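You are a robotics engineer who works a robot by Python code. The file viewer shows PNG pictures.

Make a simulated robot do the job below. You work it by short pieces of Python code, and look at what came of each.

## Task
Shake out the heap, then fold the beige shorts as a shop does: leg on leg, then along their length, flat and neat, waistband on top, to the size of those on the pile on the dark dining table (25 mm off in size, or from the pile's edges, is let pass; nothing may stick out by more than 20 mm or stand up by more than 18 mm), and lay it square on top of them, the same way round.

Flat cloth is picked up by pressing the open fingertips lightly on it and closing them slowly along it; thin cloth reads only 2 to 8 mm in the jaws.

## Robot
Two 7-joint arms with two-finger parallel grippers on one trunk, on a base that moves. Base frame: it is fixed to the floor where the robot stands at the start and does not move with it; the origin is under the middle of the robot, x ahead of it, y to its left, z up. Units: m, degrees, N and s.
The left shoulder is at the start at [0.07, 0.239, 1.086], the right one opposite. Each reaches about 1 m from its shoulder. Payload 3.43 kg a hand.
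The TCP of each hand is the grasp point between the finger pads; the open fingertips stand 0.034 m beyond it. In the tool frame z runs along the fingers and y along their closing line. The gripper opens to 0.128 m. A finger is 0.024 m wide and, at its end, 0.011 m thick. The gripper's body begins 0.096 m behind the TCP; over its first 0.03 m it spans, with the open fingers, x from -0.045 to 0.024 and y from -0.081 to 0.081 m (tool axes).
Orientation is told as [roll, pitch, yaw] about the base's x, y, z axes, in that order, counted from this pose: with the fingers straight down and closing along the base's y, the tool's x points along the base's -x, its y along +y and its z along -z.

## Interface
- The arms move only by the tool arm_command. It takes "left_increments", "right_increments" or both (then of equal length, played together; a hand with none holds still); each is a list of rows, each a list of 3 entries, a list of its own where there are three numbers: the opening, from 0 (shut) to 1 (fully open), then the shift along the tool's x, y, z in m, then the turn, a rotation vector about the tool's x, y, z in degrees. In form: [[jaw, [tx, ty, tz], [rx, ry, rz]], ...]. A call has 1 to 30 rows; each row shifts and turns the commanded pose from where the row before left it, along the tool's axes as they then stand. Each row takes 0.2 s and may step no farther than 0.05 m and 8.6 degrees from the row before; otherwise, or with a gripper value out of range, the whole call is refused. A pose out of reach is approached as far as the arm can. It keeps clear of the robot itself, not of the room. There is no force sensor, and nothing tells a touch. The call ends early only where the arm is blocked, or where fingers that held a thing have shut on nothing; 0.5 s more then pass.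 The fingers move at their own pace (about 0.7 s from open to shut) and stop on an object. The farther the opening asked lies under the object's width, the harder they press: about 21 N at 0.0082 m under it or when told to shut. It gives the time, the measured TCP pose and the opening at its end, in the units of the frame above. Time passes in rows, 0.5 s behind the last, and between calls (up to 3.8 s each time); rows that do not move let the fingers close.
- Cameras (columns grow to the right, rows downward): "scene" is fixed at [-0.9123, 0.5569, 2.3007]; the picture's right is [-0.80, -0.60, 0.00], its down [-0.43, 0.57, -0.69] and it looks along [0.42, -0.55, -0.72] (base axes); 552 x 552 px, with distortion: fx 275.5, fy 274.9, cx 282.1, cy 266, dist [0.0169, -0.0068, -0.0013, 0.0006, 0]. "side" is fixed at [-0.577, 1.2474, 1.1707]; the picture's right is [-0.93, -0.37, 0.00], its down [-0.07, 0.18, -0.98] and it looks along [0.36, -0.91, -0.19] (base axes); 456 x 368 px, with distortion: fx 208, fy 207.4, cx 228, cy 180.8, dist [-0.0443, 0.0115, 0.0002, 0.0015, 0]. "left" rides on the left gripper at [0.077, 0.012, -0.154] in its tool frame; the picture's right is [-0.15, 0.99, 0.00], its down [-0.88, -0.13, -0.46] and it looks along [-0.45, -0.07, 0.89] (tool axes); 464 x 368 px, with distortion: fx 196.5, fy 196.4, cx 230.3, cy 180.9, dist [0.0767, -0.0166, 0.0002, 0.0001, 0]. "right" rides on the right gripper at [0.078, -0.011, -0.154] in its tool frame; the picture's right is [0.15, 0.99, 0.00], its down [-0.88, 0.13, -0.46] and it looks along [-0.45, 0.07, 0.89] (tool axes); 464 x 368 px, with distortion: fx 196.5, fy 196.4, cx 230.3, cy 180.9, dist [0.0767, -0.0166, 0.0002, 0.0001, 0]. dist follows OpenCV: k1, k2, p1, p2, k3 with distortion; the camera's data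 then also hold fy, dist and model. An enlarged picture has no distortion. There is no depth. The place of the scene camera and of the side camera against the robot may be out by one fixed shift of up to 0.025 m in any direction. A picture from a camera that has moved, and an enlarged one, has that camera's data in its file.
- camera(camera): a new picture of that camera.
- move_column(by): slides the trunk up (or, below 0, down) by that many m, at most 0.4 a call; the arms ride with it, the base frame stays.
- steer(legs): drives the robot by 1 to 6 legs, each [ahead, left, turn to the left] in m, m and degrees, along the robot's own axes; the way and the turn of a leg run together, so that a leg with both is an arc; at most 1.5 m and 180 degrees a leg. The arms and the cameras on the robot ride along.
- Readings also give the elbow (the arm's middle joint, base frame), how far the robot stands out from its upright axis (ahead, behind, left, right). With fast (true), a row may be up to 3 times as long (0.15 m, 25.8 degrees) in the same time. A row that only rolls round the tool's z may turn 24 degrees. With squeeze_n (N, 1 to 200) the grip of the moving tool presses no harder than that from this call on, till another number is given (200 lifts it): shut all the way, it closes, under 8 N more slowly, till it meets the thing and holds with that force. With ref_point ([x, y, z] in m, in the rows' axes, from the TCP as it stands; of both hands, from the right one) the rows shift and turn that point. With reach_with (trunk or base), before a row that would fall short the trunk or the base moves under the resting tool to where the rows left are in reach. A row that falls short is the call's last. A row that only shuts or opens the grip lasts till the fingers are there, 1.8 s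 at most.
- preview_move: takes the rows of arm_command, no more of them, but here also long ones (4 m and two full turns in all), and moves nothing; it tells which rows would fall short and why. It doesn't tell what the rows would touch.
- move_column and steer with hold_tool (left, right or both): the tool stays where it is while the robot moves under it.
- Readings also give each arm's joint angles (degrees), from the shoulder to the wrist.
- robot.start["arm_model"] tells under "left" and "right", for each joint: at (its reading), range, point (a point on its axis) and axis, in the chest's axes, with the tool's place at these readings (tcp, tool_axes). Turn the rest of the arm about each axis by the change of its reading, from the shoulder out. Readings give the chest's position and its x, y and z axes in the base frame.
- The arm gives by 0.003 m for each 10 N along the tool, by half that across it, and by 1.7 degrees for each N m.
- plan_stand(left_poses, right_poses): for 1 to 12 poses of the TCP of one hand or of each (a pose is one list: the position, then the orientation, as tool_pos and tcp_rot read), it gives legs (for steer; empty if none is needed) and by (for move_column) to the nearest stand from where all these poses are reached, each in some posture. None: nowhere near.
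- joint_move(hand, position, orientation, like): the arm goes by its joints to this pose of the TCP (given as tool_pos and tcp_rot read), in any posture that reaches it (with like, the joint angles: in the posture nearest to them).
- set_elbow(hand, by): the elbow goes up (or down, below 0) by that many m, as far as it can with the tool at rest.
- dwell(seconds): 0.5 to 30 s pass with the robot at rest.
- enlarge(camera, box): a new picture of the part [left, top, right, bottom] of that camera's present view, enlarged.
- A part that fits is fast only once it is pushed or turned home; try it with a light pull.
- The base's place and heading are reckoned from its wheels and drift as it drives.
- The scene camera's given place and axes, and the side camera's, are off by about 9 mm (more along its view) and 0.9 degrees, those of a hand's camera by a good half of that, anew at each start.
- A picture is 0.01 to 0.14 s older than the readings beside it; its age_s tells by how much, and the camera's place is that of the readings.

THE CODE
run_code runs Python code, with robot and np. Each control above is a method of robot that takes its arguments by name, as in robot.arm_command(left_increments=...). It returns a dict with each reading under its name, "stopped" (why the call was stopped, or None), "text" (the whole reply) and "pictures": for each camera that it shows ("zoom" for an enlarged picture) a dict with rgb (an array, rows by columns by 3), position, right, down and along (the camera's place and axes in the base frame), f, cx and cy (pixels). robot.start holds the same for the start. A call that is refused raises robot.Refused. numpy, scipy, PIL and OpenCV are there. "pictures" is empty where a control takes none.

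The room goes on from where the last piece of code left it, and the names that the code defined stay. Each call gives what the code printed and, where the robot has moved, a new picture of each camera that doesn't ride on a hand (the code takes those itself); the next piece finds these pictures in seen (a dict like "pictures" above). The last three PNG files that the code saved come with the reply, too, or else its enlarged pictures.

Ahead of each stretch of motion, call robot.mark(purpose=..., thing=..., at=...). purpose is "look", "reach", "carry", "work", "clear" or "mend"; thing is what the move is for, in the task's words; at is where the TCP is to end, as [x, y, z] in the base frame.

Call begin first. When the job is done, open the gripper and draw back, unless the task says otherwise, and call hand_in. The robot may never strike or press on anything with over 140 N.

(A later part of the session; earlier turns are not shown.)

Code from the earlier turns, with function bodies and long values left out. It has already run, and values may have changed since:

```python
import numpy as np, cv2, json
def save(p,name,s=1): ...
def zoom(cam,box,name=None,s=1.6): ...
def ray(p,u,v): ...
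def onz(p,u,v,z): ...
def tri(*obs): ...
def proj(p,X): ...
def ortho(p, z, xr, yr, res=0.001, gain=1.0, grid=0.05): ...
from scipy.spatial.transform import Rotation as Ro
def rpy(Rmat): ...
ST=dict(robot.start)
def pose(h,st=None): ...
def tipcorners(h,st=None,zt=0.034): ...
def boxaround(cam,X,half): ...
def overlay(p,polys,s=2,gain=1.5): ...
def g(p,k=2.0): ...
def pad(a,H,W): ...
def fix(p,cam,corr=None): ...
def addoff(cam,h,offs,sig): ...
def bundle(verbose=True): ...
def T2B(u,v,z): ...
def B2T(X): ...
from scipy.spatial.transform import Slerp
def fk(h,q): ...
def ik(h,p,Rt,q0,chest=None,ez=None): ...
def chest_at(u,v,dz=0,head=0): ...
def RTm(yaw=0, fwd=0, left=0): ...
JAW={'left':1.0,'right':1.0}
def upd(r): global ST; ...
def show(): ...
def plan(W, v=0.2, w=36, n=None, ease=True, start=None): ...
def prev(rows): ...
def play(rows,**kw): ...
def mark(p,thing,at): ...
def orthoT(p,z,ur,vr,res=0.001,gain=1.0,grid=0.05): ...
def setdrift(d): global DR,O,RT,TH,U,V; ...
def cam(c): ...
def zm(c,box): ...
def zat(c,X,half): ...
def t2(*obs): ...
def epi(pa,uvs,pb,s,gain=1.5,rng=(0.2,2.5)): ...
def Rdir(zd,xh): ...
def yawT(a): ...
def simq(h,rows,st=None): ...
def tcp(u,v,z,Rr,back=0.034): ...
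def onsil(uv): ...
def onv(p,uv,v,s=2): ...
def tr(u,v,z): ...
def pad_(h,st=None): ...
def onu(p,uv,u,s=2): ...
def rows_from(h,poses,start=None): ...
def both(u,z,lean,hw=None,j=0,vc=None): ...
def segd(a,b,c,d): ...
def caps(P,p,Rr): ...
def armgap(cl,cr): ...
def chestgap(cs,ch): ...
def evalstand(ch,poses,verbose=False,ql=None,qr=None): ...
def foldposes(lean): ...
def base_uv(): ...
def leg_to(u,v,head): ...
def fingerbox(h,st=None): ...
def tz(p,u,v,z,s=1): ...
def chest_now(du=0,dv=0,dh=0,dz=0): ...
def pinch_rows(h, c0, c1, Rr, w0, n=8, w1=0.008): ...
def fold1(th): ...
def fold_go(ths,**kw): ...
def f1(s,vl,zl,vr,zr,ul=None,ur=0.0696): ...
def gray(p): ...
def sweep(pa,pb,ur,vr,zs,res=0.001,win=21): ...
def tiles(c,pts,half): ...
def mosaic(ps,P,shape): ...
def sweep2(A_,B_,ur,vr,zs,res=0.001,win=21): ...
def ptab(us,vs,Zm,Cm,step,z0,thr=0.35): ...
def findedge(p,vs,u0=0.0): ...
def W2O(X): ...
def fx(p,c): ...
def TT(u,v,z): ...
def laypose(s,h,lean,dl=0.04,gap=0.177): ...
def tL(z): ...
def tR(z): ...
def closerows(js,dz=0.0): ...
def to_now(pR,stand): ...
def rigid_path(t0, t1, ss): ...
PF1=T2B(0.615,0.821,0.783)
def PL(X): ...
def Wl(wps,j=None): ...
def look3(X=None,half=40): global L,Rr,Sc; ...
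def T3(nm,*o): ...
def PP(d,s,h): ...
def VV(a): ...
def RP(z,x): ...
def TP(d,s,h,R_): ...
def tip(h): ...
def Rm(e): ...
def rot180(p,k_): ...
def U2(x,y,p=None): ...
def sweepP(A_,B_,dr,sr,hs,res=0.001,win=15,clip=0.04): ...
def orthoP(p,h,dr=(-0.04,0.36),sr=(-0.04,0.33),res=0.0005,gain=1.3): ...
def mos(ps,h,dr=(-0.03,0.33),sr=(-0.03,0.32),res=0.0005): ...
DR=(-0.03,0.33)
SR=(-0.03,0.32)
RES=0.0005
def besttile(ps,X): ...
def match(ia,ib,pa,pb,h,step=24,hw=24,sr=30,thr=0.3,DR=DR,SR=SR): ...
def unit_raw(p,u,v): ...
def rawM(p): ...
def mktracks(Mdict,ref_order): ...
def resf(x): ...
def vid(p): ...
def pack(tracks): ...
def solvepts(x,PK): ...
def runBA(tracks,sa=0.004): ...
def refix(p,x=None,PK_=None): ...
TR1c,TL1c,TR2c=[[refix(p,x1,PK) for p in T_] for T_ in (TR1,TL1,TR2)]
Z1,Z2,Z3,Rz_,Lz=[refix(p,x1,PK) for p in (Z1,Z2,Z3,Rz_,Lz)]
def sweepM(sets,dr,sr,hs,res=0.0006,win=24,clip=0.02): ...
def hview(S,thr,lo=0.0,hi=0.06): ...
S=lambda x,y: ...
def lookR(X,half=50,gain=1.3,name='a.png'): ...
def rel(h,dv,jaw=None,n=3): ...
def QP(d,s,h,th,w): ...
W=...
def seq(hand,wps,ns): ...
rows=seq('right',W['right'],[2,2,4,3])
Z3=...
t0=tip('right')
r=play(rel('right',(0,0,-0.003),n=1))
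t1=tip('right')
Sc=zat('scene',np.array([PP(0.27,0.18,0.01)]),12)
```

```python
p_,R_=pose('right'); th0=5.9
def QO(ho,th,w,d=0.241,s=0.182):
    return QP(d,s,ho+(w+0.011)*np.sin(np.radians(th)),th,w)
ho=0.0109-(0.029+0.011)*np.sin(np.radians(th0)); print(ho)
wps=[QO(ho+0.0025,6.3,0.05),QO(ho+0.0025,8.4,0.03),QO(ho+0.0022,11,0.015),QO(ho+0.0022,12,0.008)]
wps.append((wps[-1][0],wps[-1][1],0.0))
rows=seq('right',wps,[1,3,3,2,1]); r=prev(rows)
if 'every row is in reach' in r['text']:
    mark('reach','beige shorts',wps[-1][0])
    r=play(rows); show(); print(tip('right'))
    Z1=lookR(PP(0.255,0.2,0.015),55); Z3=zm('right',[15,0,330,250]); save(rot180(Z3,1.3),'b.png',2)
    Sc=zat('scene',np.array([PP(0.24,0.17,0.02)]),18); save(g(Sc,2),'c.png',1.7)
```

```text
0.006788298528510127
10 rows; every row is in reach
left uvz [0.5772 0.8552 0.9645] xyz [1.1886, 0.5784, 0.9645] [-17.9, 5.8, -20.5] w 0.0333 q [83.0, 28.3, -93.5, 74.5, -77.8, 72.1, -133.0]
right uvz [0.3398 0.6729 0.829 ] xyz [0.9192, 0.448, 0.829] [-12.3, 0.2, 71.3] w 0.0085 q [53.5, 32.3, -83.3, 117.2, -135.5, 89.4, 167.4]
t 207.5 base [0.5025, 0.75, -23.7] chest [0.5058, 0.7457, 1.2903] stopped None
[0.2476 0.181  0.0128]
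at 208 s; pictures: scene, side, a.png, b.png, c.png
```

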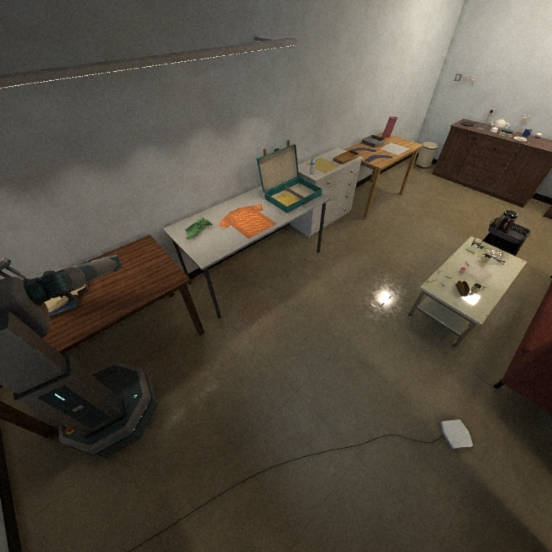

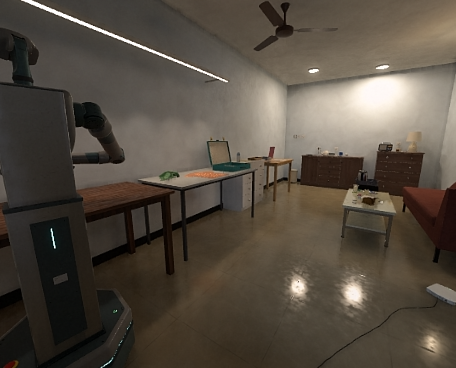

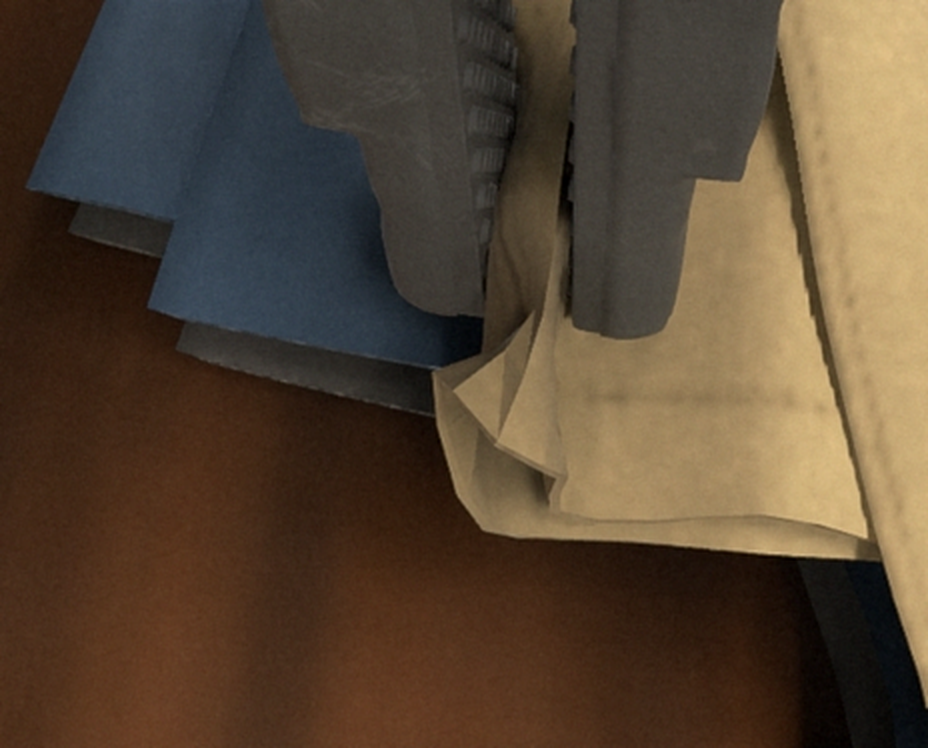

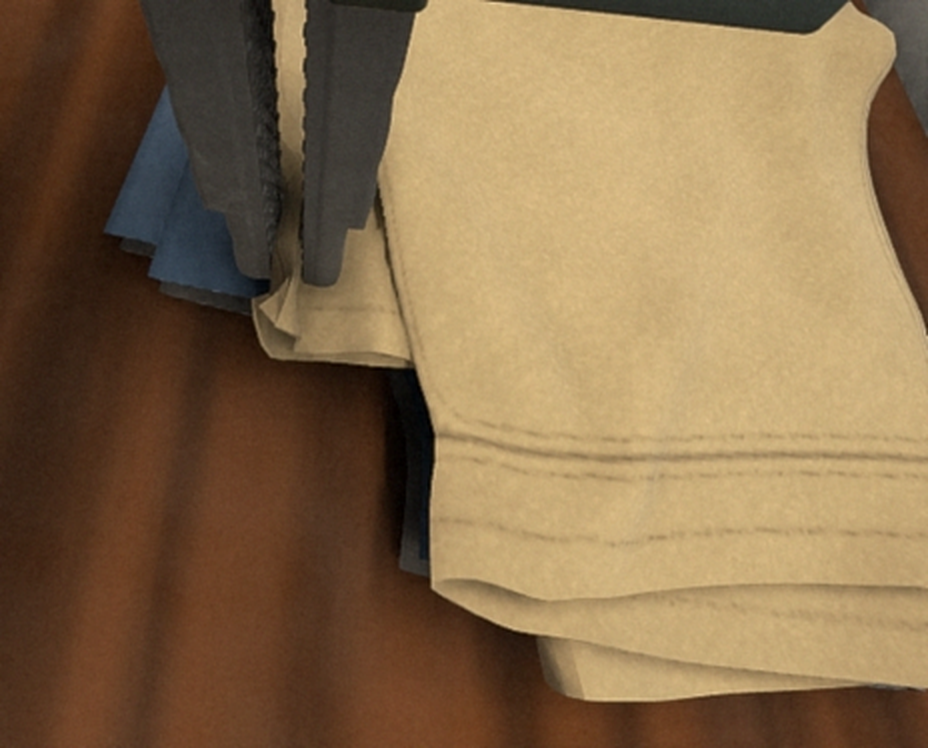

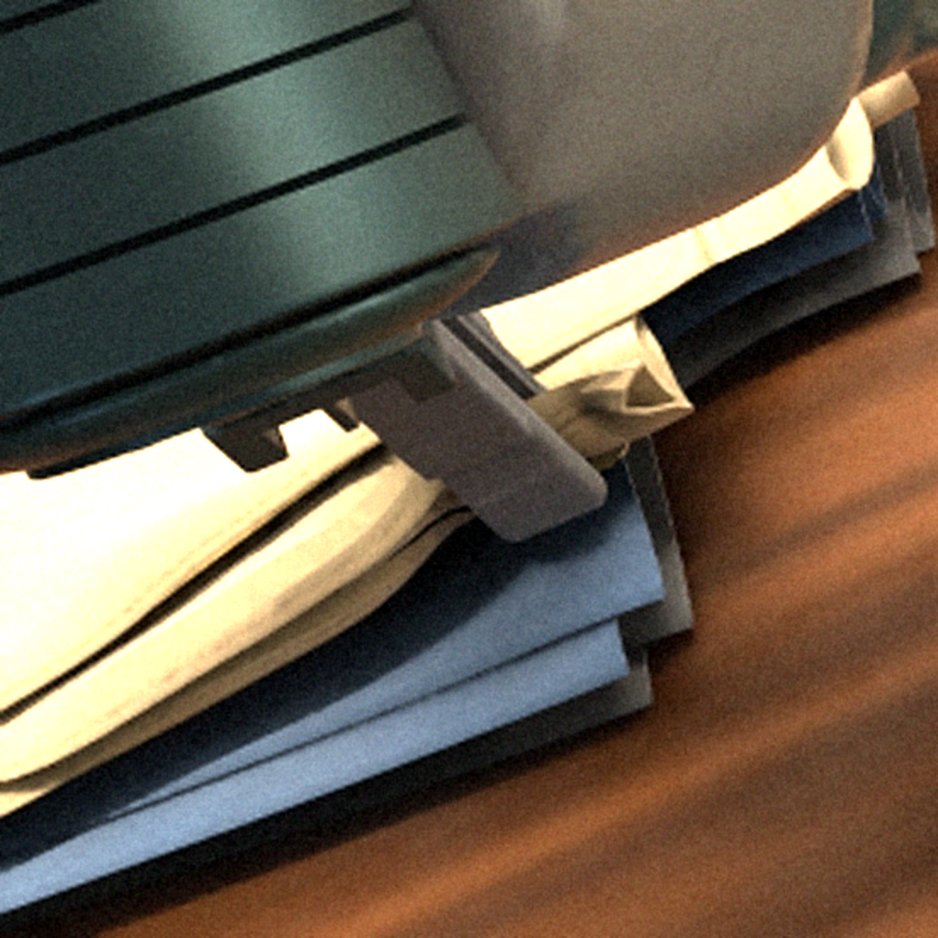

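```python
p_,R_=pose('right'); t0=tip('right')
def RL(th): t=np.radians(th); return RP((-np.sin(t),0,-np.cos(t)),(0,1,0))
wps=[(TP(t0[0]+0.006,t0[1],t0[2]+0.008,RL(14)),RL(14),0.0),(TP(t0[0]+0.03,t0[1]-0.004,t0[2]+0.008,RL(22)),RL(22),0.0)]
rows=seq('right',wps,[2,4]); r=prev(rows)
if 'every row is in reach' in r['text']:
    mark('work','beige shorts',wps[-1][0])
    r=play(rows); show(); print(tip('right'))
    Z1=lookR(PP(0.275,0.2,0.015),55); Z3=zm('right',[15,0,330,250]); save(rot180(Z3,1.3),'b.png',2)
    Sc=zat('scene',np.array([PP(0.22,0.17,0.02)]),24); save(g(Sc,1.8),'c.png',1.7)
```

```text
6 rows; every row is in reach
left uvz [0.5778 0.855  0.9643] xyz [1.1892, 0.5781, 0.9643] [-17.9, 5.8, -20.5] w 0.0333 q [83.0, 28.4, -93.5, 74.8, -77.8, 72.0, -132.8]
right uvz [0.3094 0.6798 0.8329] xyz [0.8908, 0.4609, 0.8329] [-22.4, -0.1, 71.0] w 0.0039 q [43.8, 33.4, -79.8, 127.1, -153.0, 94.9, 169.7]
t 209.3 base [0.5026, 0.75, -23.6] chest [0.5075, 0.7449, 1.2906] stopped None
[0.2729 0.1778 0.0185]
at 209 s; pictures: scene, side, a.png, b.png, c.png
```

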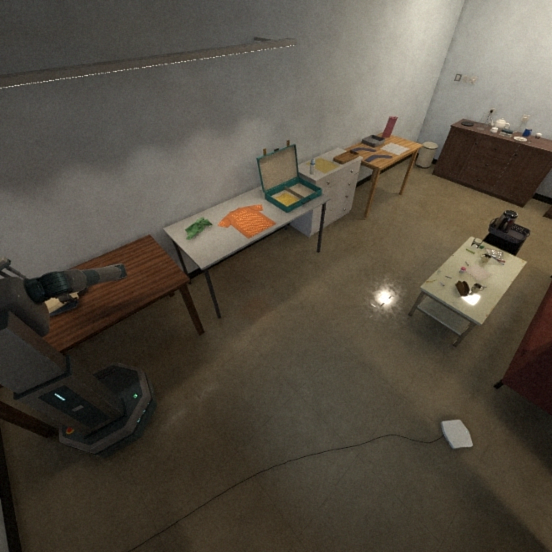

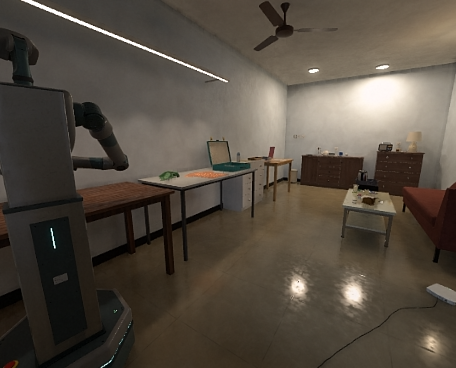

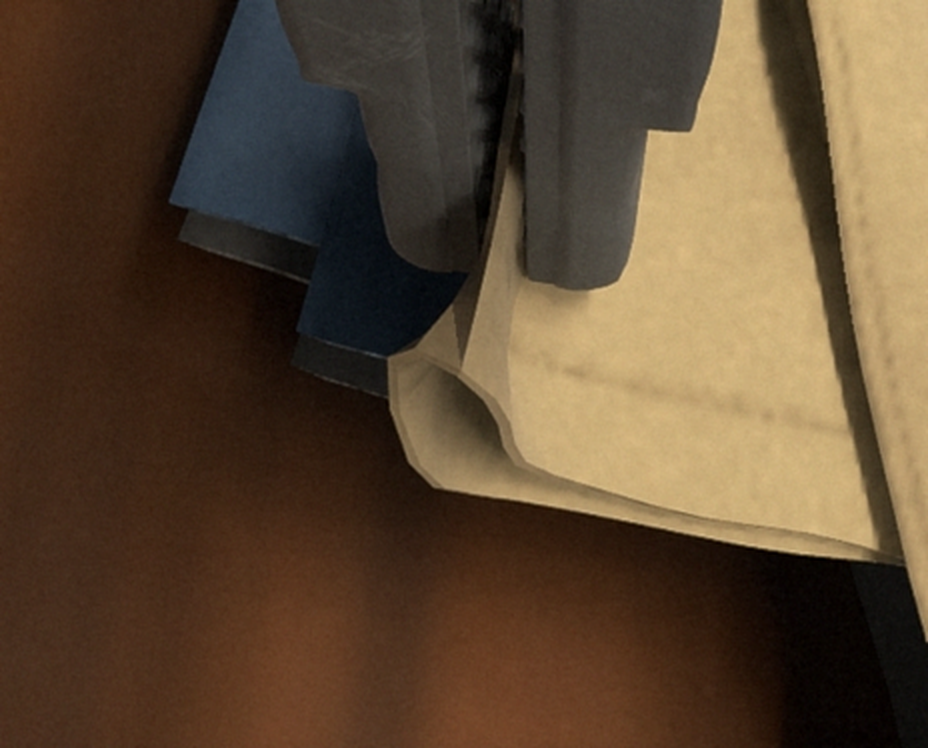

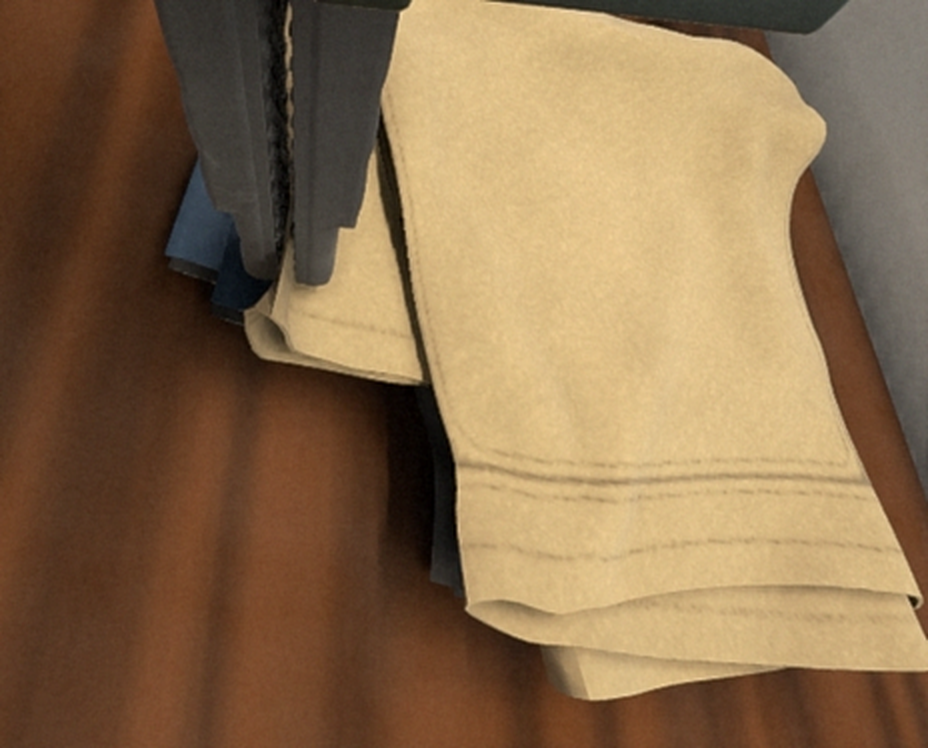

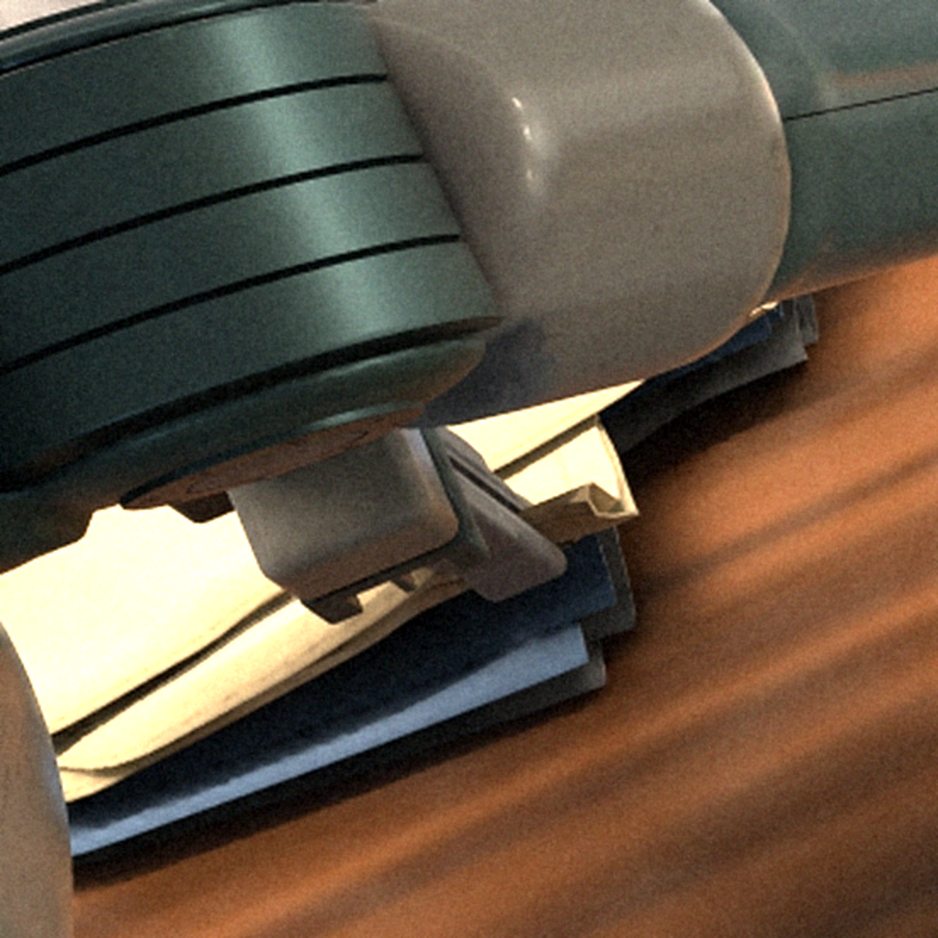

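```python
Lz2=zm('left',[50,0,280,200])
save(np.hstack([orthoP(Lz,0.025,res=0.0007,gain=1.5),orthoP(Lz2,0.025,res=0.0007,gain=1.5)]),'a.png')
pts=[np.array([PP(d_,s_,0.02)]) for d_ in (0.02,0.10,0.18,0.26) for s_ in (0.03,0.12,0.2,0.28)]
TL2=tiles('left',pts,42)
ia,ib=mos(TL1c,0.026),mos(TL2,0.026)
mm=match(ia,ib,TL1c,TL2,0.026,step=50,thr=0.25)
tb={}
for A,B,m,(i,j,y,x) in mm: tb.setdefault(i,[]).append('%3d:(%4.1f,%4.1f)'%(round((SR[0]+j*RES)*1000),y*RES*1000,x*RES*1000))
for i in tb: print('%3d'%round((DR[0]+i*RES)*1000),' '.join(tb[i]))
Sc=zat('scene',np.array([PP(0.26,0.13,0.01)]),15); save(g(Sc,3),'c.png',1.7)
```

```text
-3 222:(10.0,-2.9) 272:(10.1,-2.8)
 22  72:( 0.5, 2.0)
 47  97:(13.1, 5.6) 122:(12.9, 4.6) 147:(12.5, 3.2) 172:(11.9, 2.5)
 72  97:(13.2, 5.3) 122:(13.4, 4.8) 147:(12.9, 3.6) 172:(12.4, 3.0) 247:( 9.9, 0.2)
 97  97:(13.4, 5.6) 122:(13.4, 5.2) 147:(13.6, 4.6) 172:(13.5, 4.1)
122  72:(12.7, 6.1)  97:(13.4, 5.3) 122:(13.8, 5.1) 147:(13.8, 4.9) 172:(13.9, 4.8) 197:(13.6, 4.2) 222:(12.2, 2.4)
147  47:(11.8, 6.2)  72:(12.4, 5.6)  97:(13.0, 5.1) 122:(13.4, 5.0) 147:(13.6, 4.8) 172:(13.8, 4.9) 197:(13.0, 4.1) 247:(11.4, 2.4)
172  72:(12.4, 4.8)  97:(12.7, 4.5) 122:(13.0, 4.5) 147:(13.3, 4.8) 172:(13.4, 4.8) 197:(12.9, 4.2) 247:(11.6, 2.9)
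197  47:(11.4, 4.1)  72:(12.1, 4.6)  97:(12.6, 4.3) 122:(12.8, 4.2) 147:(13.0, 4.7) 172:(13.2, 4.9) 222:(11.5, 3.9) 272:(11.0, 3.8)
222  72:(11.7, 4.4)  97:(12.2, 4.8) 122:(12.5, 4.8)
at 209 s; pictures: a.png, c.png
```

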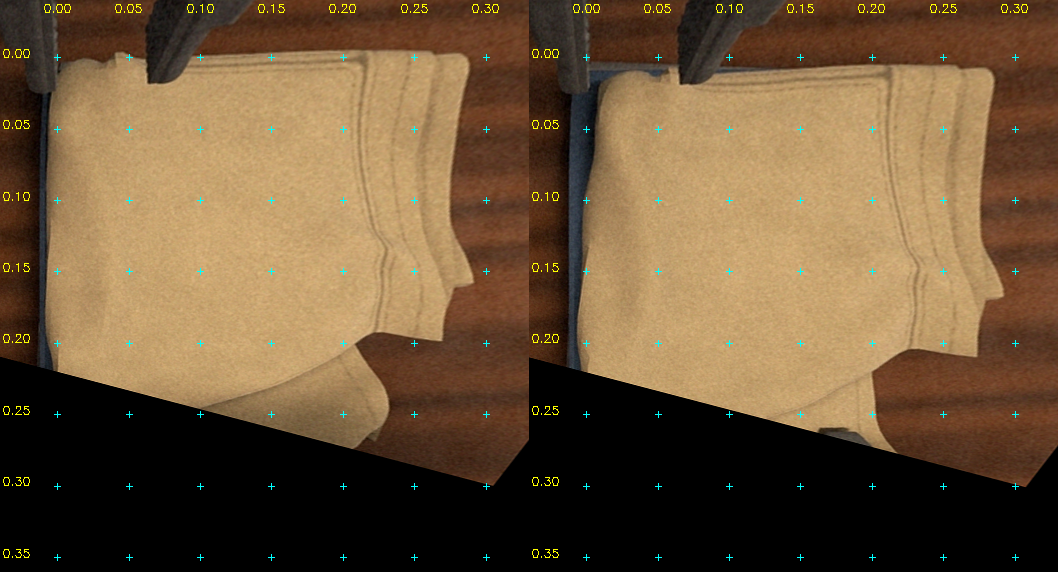

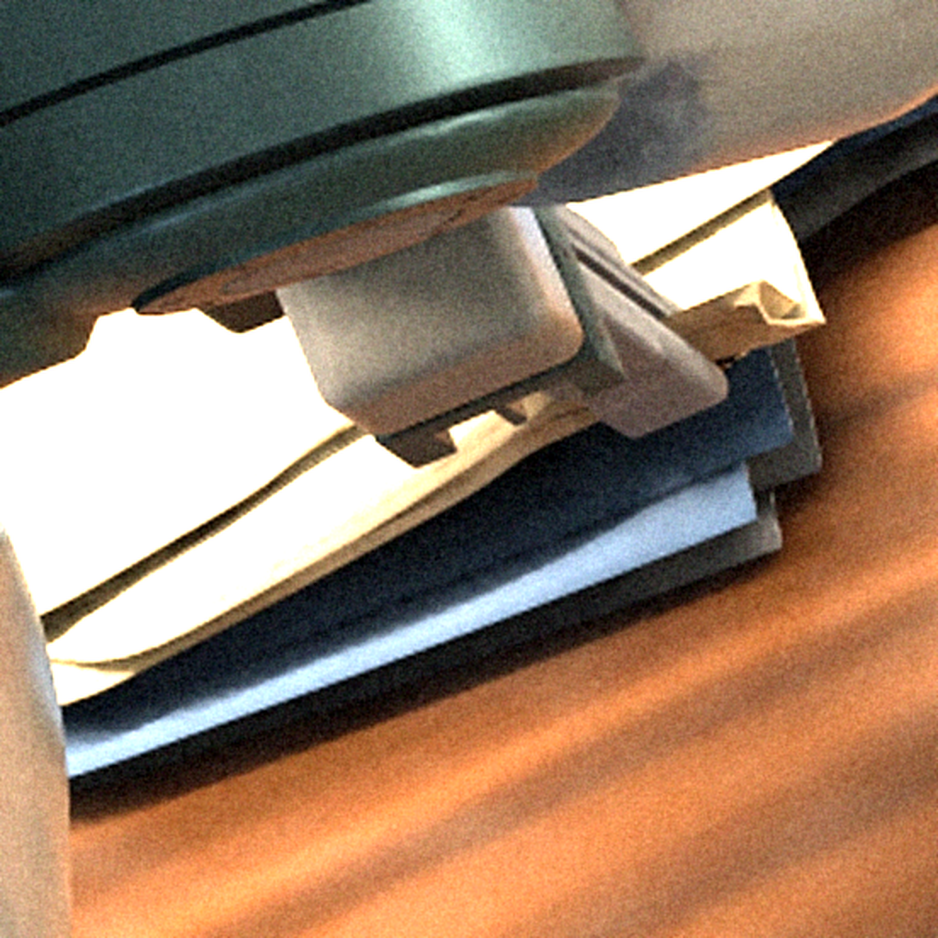

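```python
for nm,(x,y) in dict(c=(738,360),c2=(725,364),e1=(560,440),e2=(430,512),e3=(250,610),e4=(70,707),upc=(825,322),apex=(762,285)).items():
    print(nm,[PL(onz(Sc,x/1.7,y/1.7,0.783+h_)) for h_ in (0.008,0.015,0.025,0.035)])
T3('upper bottom corner',(Z1,*U2(437,487)),(Sc,825/1.7,322/1.7))
T3('apex',(Z1,*U2(388,358)),(Sc,770/1.7,324/1.7))
T3('apex2',(Z1,*U2(460,372)),(Sc,762/1.7,285/1.7))
T3('upper bottom corner b',(Z1,*U2(388,358)),(Sc,825/1.7,322/1.7))
Sq=zat('scene',np.array([PP(0.27,0.195,0.015)]),6); save(g(Sq,2.6),'a.png',1.7)
Sd=zat('side',np.array([PP(0.27,0.195,0.015)]),25); save(g(Sd,2.2),'b.png',1.7)
```

```text
c [array([0.2647, 0.192 , 0.008 ]), array([0.2729, 0.1941, 0.015 ]), array([0.2845, 0.1971, 0.025 ]), array([0.2962, 0.2   , 0.035 ])]
c2 [array([0.2641, 0.189 , 0.008 ]), array([0.2723, 0.1911, 0.015 ]), array([0.284 , 0.1941, 0.025 ]), array([0.2957, 0.1971, 0.035 ])]
e1 [array([0.2659, 0.1502, 0.008 ]), array([0.2741, 0.1525, 0.015 ]), array([0.2858, 0.1557, 0.025 ]), array([0.2975, 0.159 , 0.035 ])]
e2 [array([0.2717, 0.1195, 0.008 ]), array([0.2798, 0.1219, 0.015 ]), array([0.2915, 0.1254, 0.025 ]), array([0.3031, 0.1289, 0.035 ])]
e3 [array([0.2789, 0.078 , 0.008 ]), array([0.287 , 0.0806, 0.015 ]), array([0.2986, 0.0843, 0.025 ]), array([0.3102, 0.0881, 0.035 ])]
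e4 [array([0.2856, 0.0374, 0.008 ]), array([0.2937, 0.0402, 0.015 ]), array([0.3053, 0.0442, 0.025 ]), array([0.3168, 0.0482, 0.035 ])]
upc [array([0.2645, 0.2127, 0.008 ]), array([0.2726, 0.2146, 0.015 ]), array([0.2843, 0.2175, 0.025 ]), array([0.296 , 0.2203, 0.035 ])]
apex [array([0.2409, 0.2015, 0.008 ]), array([0.2491, 0.2035, 0.015 ]), array([0.261 , 0.2064, 0.025 ]), array([0.2728, 0.2093, 0.035 ])]
upper bottom corner [0.2772 0.215  0.0191] [0.0008, 0.0008]
apex [0.2901 0.2083 0.037 ] [0.001, 0.001]
apex2 [0.2854 0.2111 0.0461] [0.0014, 0.0014]
upper bottom corner b [0.2894 0.2125 0.0317] [0.0067, 0.0067]
at 209 s; pictures: a.png, b.png
```

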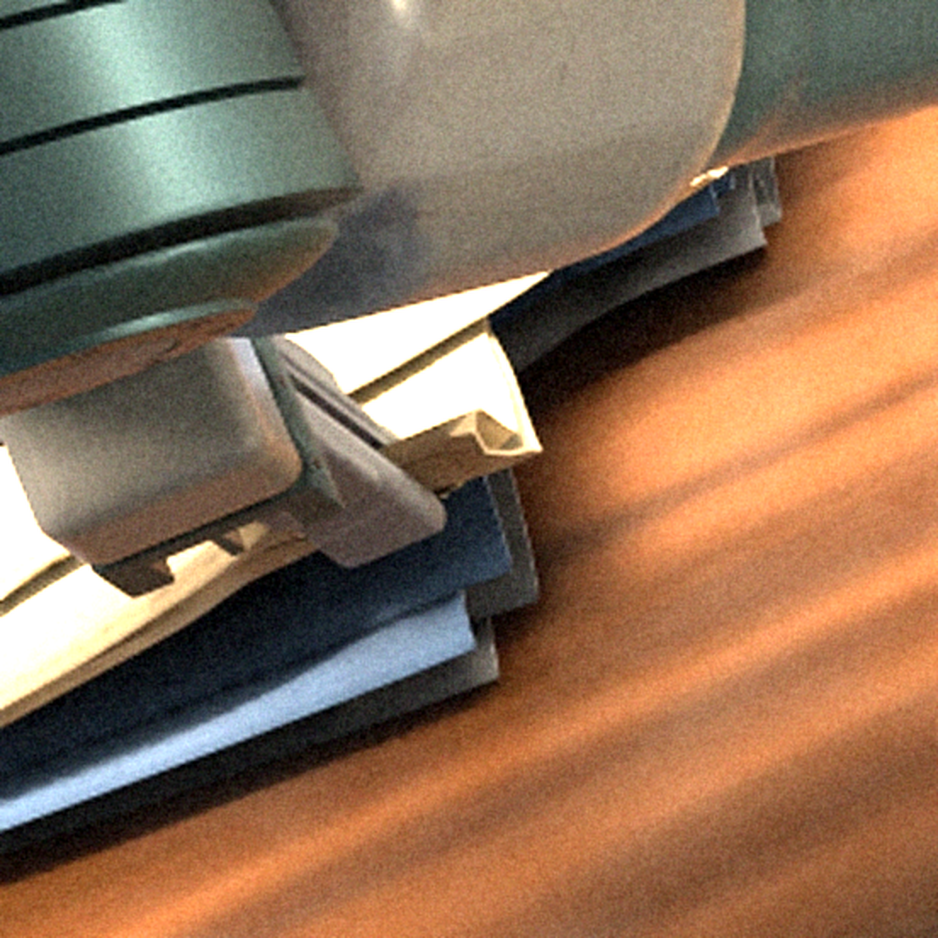

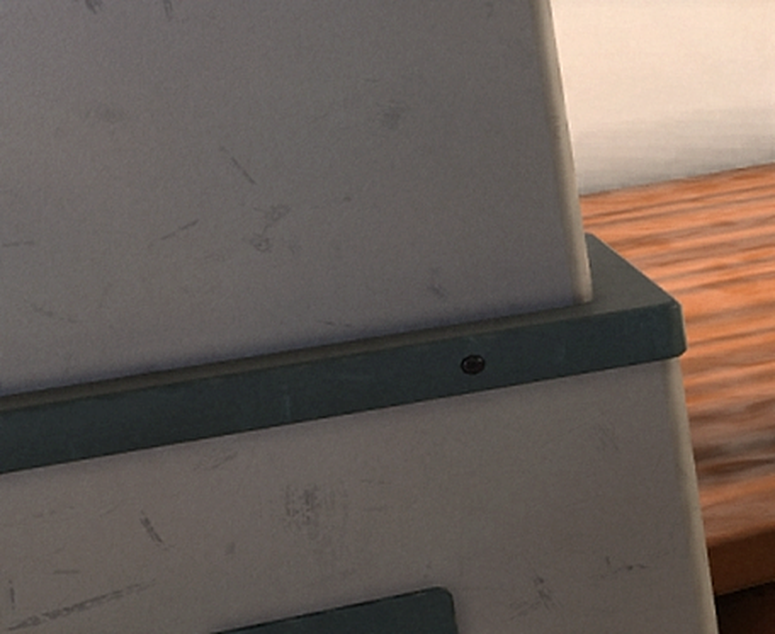

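```python
t0=tip('right')
wps=[QP(t0[0]-0.002,t0[1],t0[2]+0.002,16,0.016),QP(t0[0]+0.001,t0[1],t0[2]+0.005,10,0.045),QP(t0[0]+0.006,t0[1],t0[2]+0.035,12,0.045)]
rows=seq('right',wps,[2,2,3]); r=prev(rows)
if 'every row is in reach' in r['text']:
    mark('clear','beige shorts',wps[-1][0])
    r=play(rows); show(); print(tip('right'))
    Z1=lookR(PP(0.275,0.19,0.015),55); Z3=zm('right',[15,0,330,250]); save(rot180(Z3,1.3),'b.png',2)
    Sc=zat('scene',np.array([PP(0.22,0.17,0.02)]),24); save(g(Sc,1.8),'c.png',1.7)
```

```text
7 rows; every row is in reach
left uvz [0.5778 0.8549 0.9642] xyz [1.1892, 0.578, 0.9642] [-17.9, 5.8, -20.5] w 0.0333 q [83.0, 28.4, -93.5, 74.8, -77.8, 72.0, -132.8]
right uvz [0.2864 0.6824 0.8624] xyz [0.8688, 0.4681, 0.8624] [-11.5, 0.2, 71.3] w 0.0449 q [46.4, 32.2, -74.8, 128.3, -137.0, 101.7, 169.2]
t 211.1 base [0.5025, 0.75, -23.6] chest [0.5075, 0.7448, 1.2906] stopped None
[0.3023 0.1782 0.0461]
at 211 s; pictures: scene, side, a.png, b.png, c.png
```

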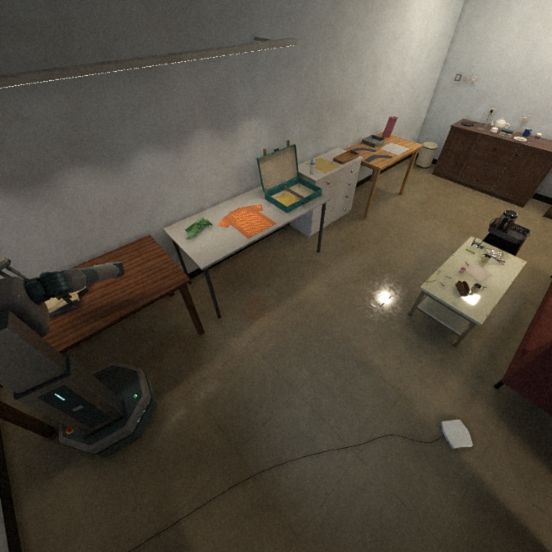

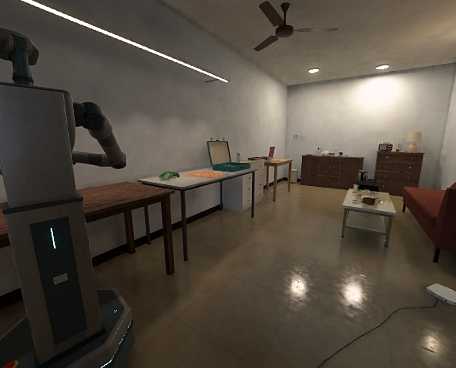

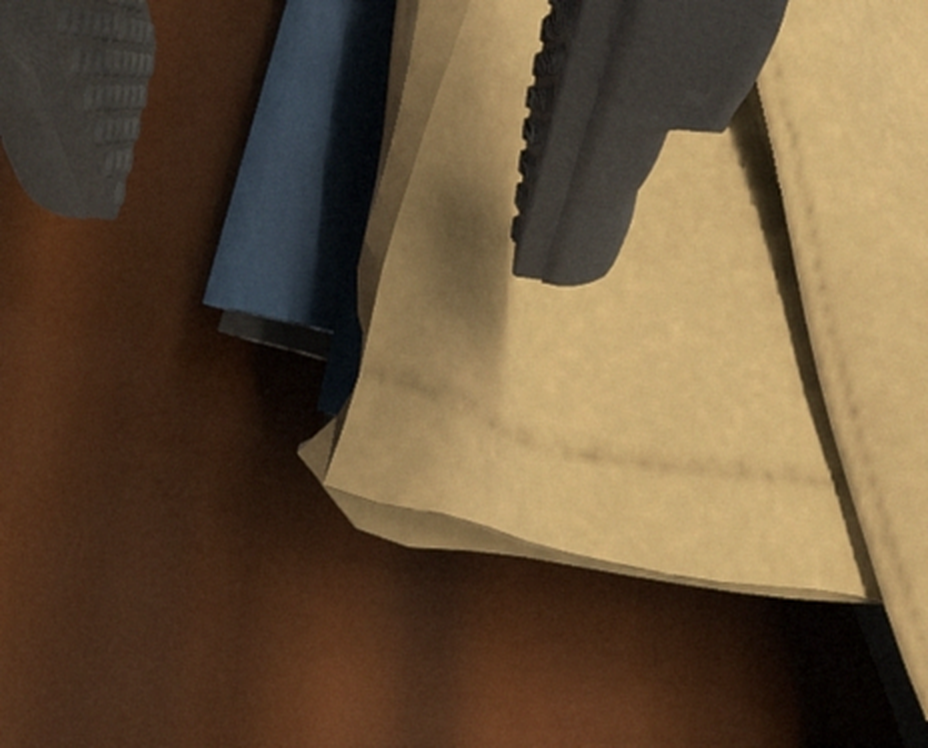

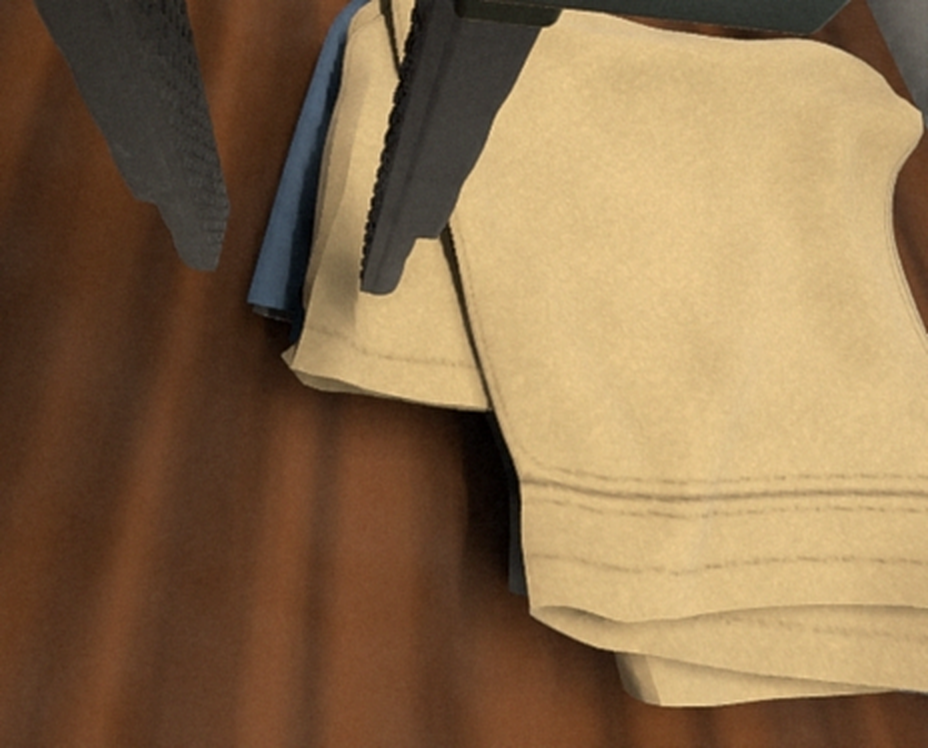

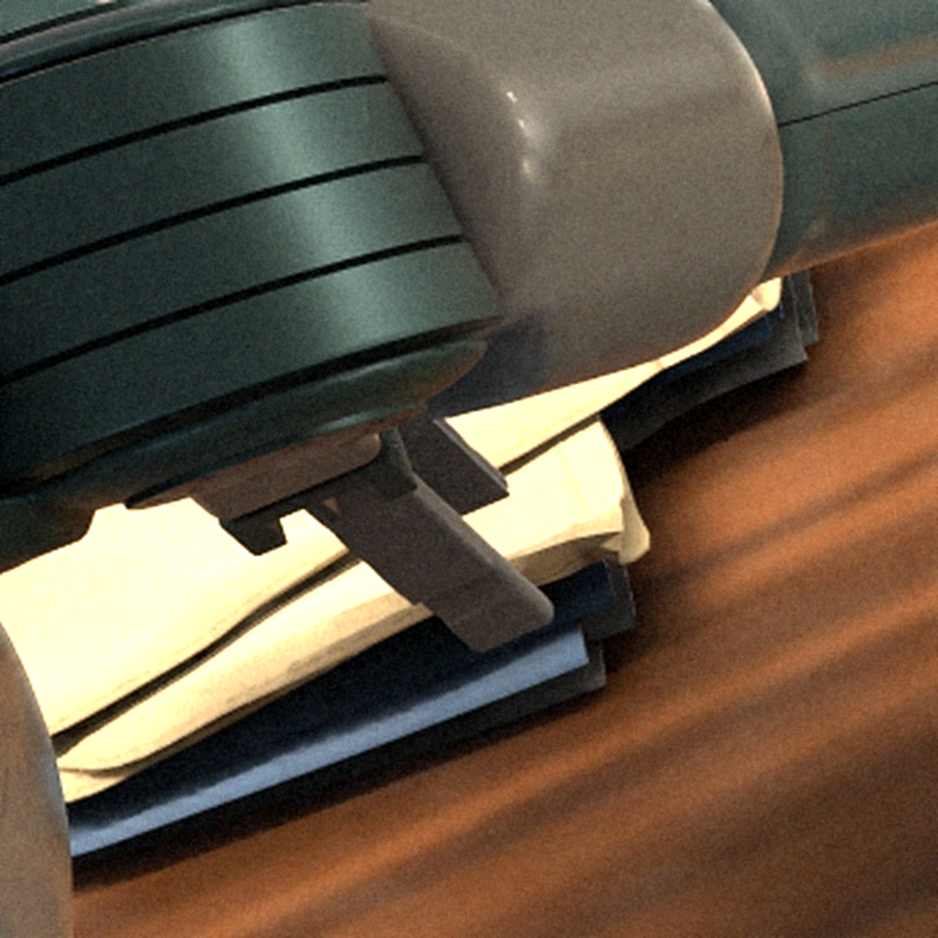

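```python
Sq=zat('scene',np.array([PP(0.27,0.195,0.015)]),10); save(g(Sq,1.6),'b.png',1.7)
T3('top corner',(Z1,*U2(325,485)),(Sc,620/1.7,533/1.7))
T3('seam corner',(Z1,*U2(298,452)),(Sc,632/1.7,562/1.7))
T3('bottom corner',(Z1,*U2(357,528)),(Sc,650/1.7,545/1.7))
pts=[np.array([PP(d_,s_,0.025)]) for d_ in (0.02,0.09,0.16,0.23,0.29) for s_ in (0.02,0.09,0.16,0.23,0.28)]
TR3=tiles('right',pts,48)
pts=[np.array([PP(d_,s_,0.025)]) for d_ in (0.02,0.10,0.18,0.26) for s_ in (0.02,0.10,0.18,0.26)]
TL3=tiles('left',pts,42)
hs=np.arange(0.0,0.066,0.001)
ds,ss,SS=sweepM([TR3,TL3],(-0.02,0.31),(-0.02,0.31),hs)
Hm,Cm,im1=hview(SS[0,1],0.2); ptab(ds,ss,Hm,Cm,20,0,0.22); save(im1,'a.png',1.5)
```

```text
top corner [0.2937 0.2116 0.0291] [0.0001, 0.0001]
seam corner [0.2959 0.2074 0.0173] [0.002, 0.002]
bottom corner [0.286  0.2133 0.0122] [0.001, 0.001]
       -14   -2   10   22   34   46   58   70   82   94  106  118  130  142  154  166  178  190  202  214  226  238  250  262  274  286  298  310
  -14    .   31    .    .    .    .    .   37    .    .    .    .   20    4   19    .    .    .    .    .    .    .    .    .    .    .    .    .
   -2    7   35   10    .    4    5    0    .    .   11   16   25    .   20    .   19   21    .    .    .    .    .    .    .    .    .    .    .
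   10    .   19   52   53   34   50   36   54   51   21   20   20   20   21   35   20   22   22    .    .    .    7    .    .    .    .    .    .
   22   12   43   45   45   59   50   56   60   60   60   60   41   26   26   27   27   27   27   28   22    3    .    .    .    .    .    .    .
   34   35   45   45    .    .   58   58   65    .    .    .   45    .    .    .    .    .   26   26   27   29    9   16    6   10    .    .    .
   46   34   45   19    .    .    .    .    .    .    .    .    .   32   32   32    .   29   27   25   25    .    7   28    .    8    .    .    .
   58   30   43   43    .   47    9    7    .    .   19    .   30   31   31   31   31   30   28   29   24   24    0    9    1   29    4    .    .
   70   26   40   39    .    .    .   11   35    .   28   28   27   27   28   27   28   29   27   24   23   22    4    7    0   28    .    .    .
   82   23   34    .    .    .   10    .    .    .   27   27   27   27   26   27   27   28   27    .   22   22   22    .   22   26    0    .    .
   94   21   30    .    .    .    .    .    .    .   27   27   27    .    .   27   27   28   27   12   23   17   22   23   22   23    0    .    .
  106   20   27    .    .    .    .    .    .    .    .   27   27   28    .    .    .   28   27   26   23   22   21   23   29    .    7    .    .
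  118   18   25    .    .    .    .    .    .   29    .   26   26   27   27   29   30    7    .    .   28   23   22    4    .    .   18    .    .
  130   17   17    .    .    .    .    .    .   29   27   26   26   27   27    .    .   33   33    .   29   23   22   22    4    .   18    .    .
  142   18   16    .    .    .    7    0   30   28   27   26    8   27   27   27   28    .   33   33    .   34   23   22   24    .   22    .    .
  154   17   24    .    .    .    .    .    .   28   27   27   26   26   26   26    .    .   29    .    .   60   28   18   26    .   26    .    .
  166   16   22    .    .    .    .    .   29   28   27   27   27   26   26   26   28   28    .    .    .   25   25   28   29    4   28   18    .
  178   31    .    .    .    .    .    .   29   27   27   27   26   26   26   26    .   27    .   53   30   28   24   28   29   25    .    .    .
  190    .    .    .    .    .    .    .    .   27   27   26   26   26   26    .    .    .    .    .    .   22   22   27   29   24    .    .    .
  202    .    .    .    .    .    .    .    .    .   27   27   26   26    .    .   30   31   32    .    .   17   20   20   25   25    .    .    .
  214   30    2    7    .    .    .    .    .    .    .   27   27    .    .    .   30    .   28    .   19   18    .    0   17    0    .    .    .
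  226    .    9    5    .    .    .    .    .    .    .    .    .    .    .   31    .    .   23   16   17    .    .    .    .    .    .    .    .
  238    .    .    .    .    .    .    .    .    .    .    .    .    .    .   29    .    .   21   21   19    .   40    .    .    .    .    .    .
  250    .    .    .    .    .    .    .    .    .    .    .    .    .    .    .    .   21   21   20   19    .    .    .    .    .    .    .    .
  262    .    .    .    .    .    .    .    .    .    .    .    .    .    .    .    .    .   20   20   21    .    .    .    .    .    .    .    .
  274    .    .    .    .    .    .    .    .    .    .    .    .    .    .    .    .    .    .    .    5    .    .    .    .    .    .    .    .
  286    .    .    .    .    .    .    .    .    .    .    .    .    .    .    .    .    .    .    .    .    .    .    .    .    .    .    .    .
  298    .    .    .    .    .    .    .    .    .    .    .    .    .    .    .    .    .    .    .    .    .    .    .    .    .    .    .    .
  310    .    .    .    .    .    .    .    .    .    .    .    .    .    .    .    .    .    .    .    .    .    .    .    .    .    .    .    .
at 211 s; pictures: b.png, a.png
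```

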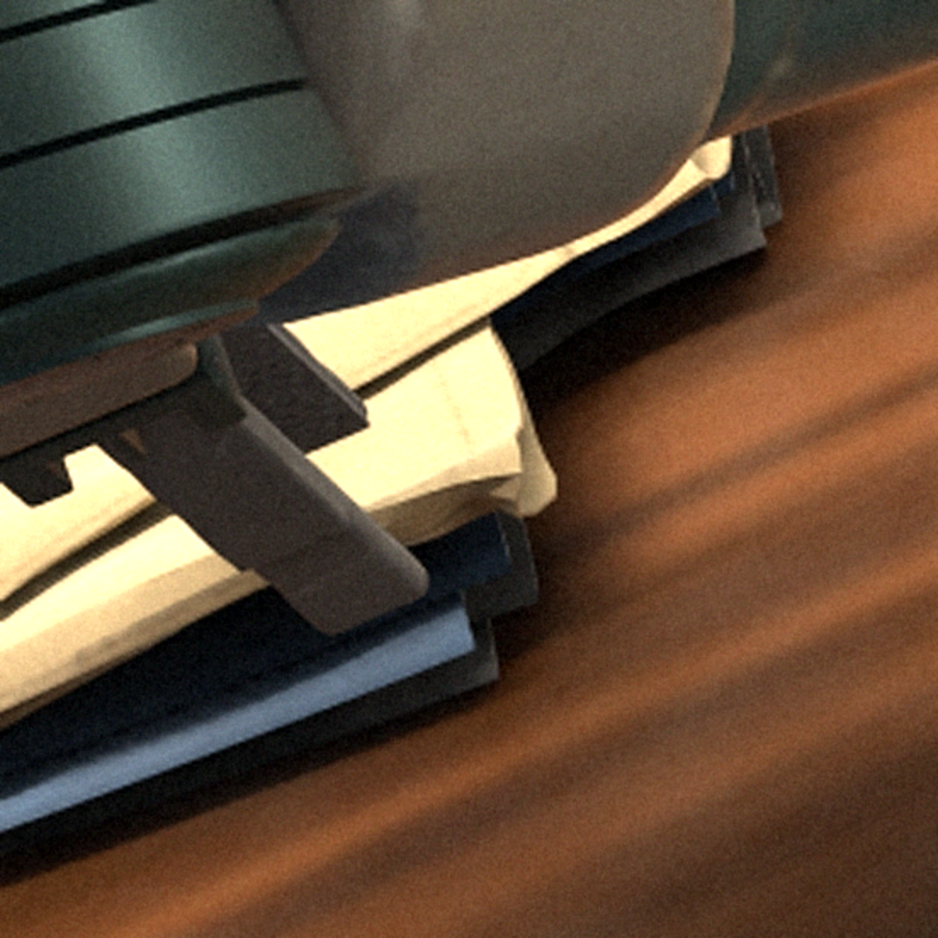

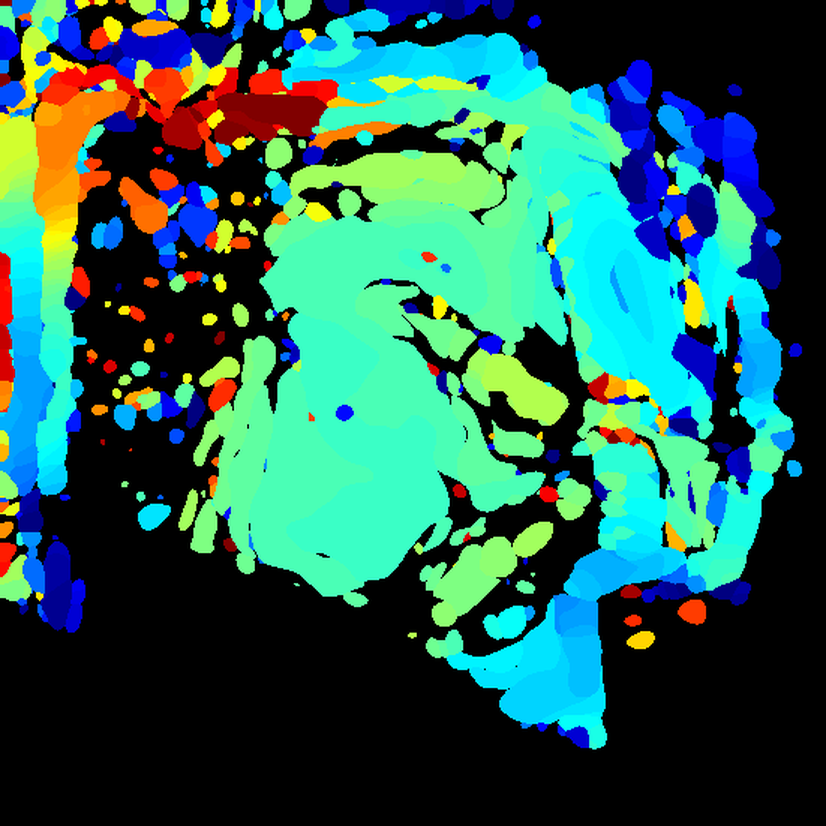

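```python
pL,RL0=pose('left'); print([ (PL(PF1+RL0[:,i])).round(2) for i in range(3)])
Rl=RP((-0.12,0,-1),(1,0,0))
pts=[np.array([PP(d_,s_,0.04)]) for d_ in (0.02,0.07,0.12,0.18) for s_ in (0.015,0.07)]
TLa=tiles('left',pts,36)
W={'left':[(TP(0.03,0.035,0.085,Rl),Rl,0.0)]}
rows=plan(W,v=0.1); r=prev(rows)
if 'every row is in reach' in r['text']:
    mark('reach','beige shorts',TP(0.04,0.03,0.028,Rl))
    r=play(rows); show(); print(tip('left'))
    TLb=tiles('left',pts,44)
    Lz=zat('left',np.array([PP(0.07,0.03,0.035)]),95); save(rot180(Lz,1.5),'a.png',2)
    Z3=zat('right',np.array([PP(0.05,0.03,0.04)]),50); save(rot180(Z3,1.3),'b.png',2)
```

```text
[array([ 0.99, -0.03,  0.1 ]), array([ 0.  , -0.95, -0.31]), array([ 0.11,  0.3 , -0.95])]
6 rows; every row is in reach
left uvz [0.5769 0.7916 0.9008] xyz [1.1754, 0.5162, 0.9008] [0.5, -6.7, -18.8] w 0.0 q [84.1, 14.7, -104.8, 74.1, -98.1, 70.3, -112.7]
right uvz [0.2864 0.6822 0.8624] xyz [0.8688, 0.4679, 0.8624] [-11.5, 0.2, 71.3] w 0.0449 q [46.4, 32.2, -74.8, 128.3, -137.0, 101.8, 169.2]
t 213.6 base [0.5025, 0.75, -23.7] chest [0.5073, 0.7442, 1.2906] stopped None
[0.0303 0.0336 0.084 ]
at 214 s; pictures: scene, side, a.png, b.png
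```

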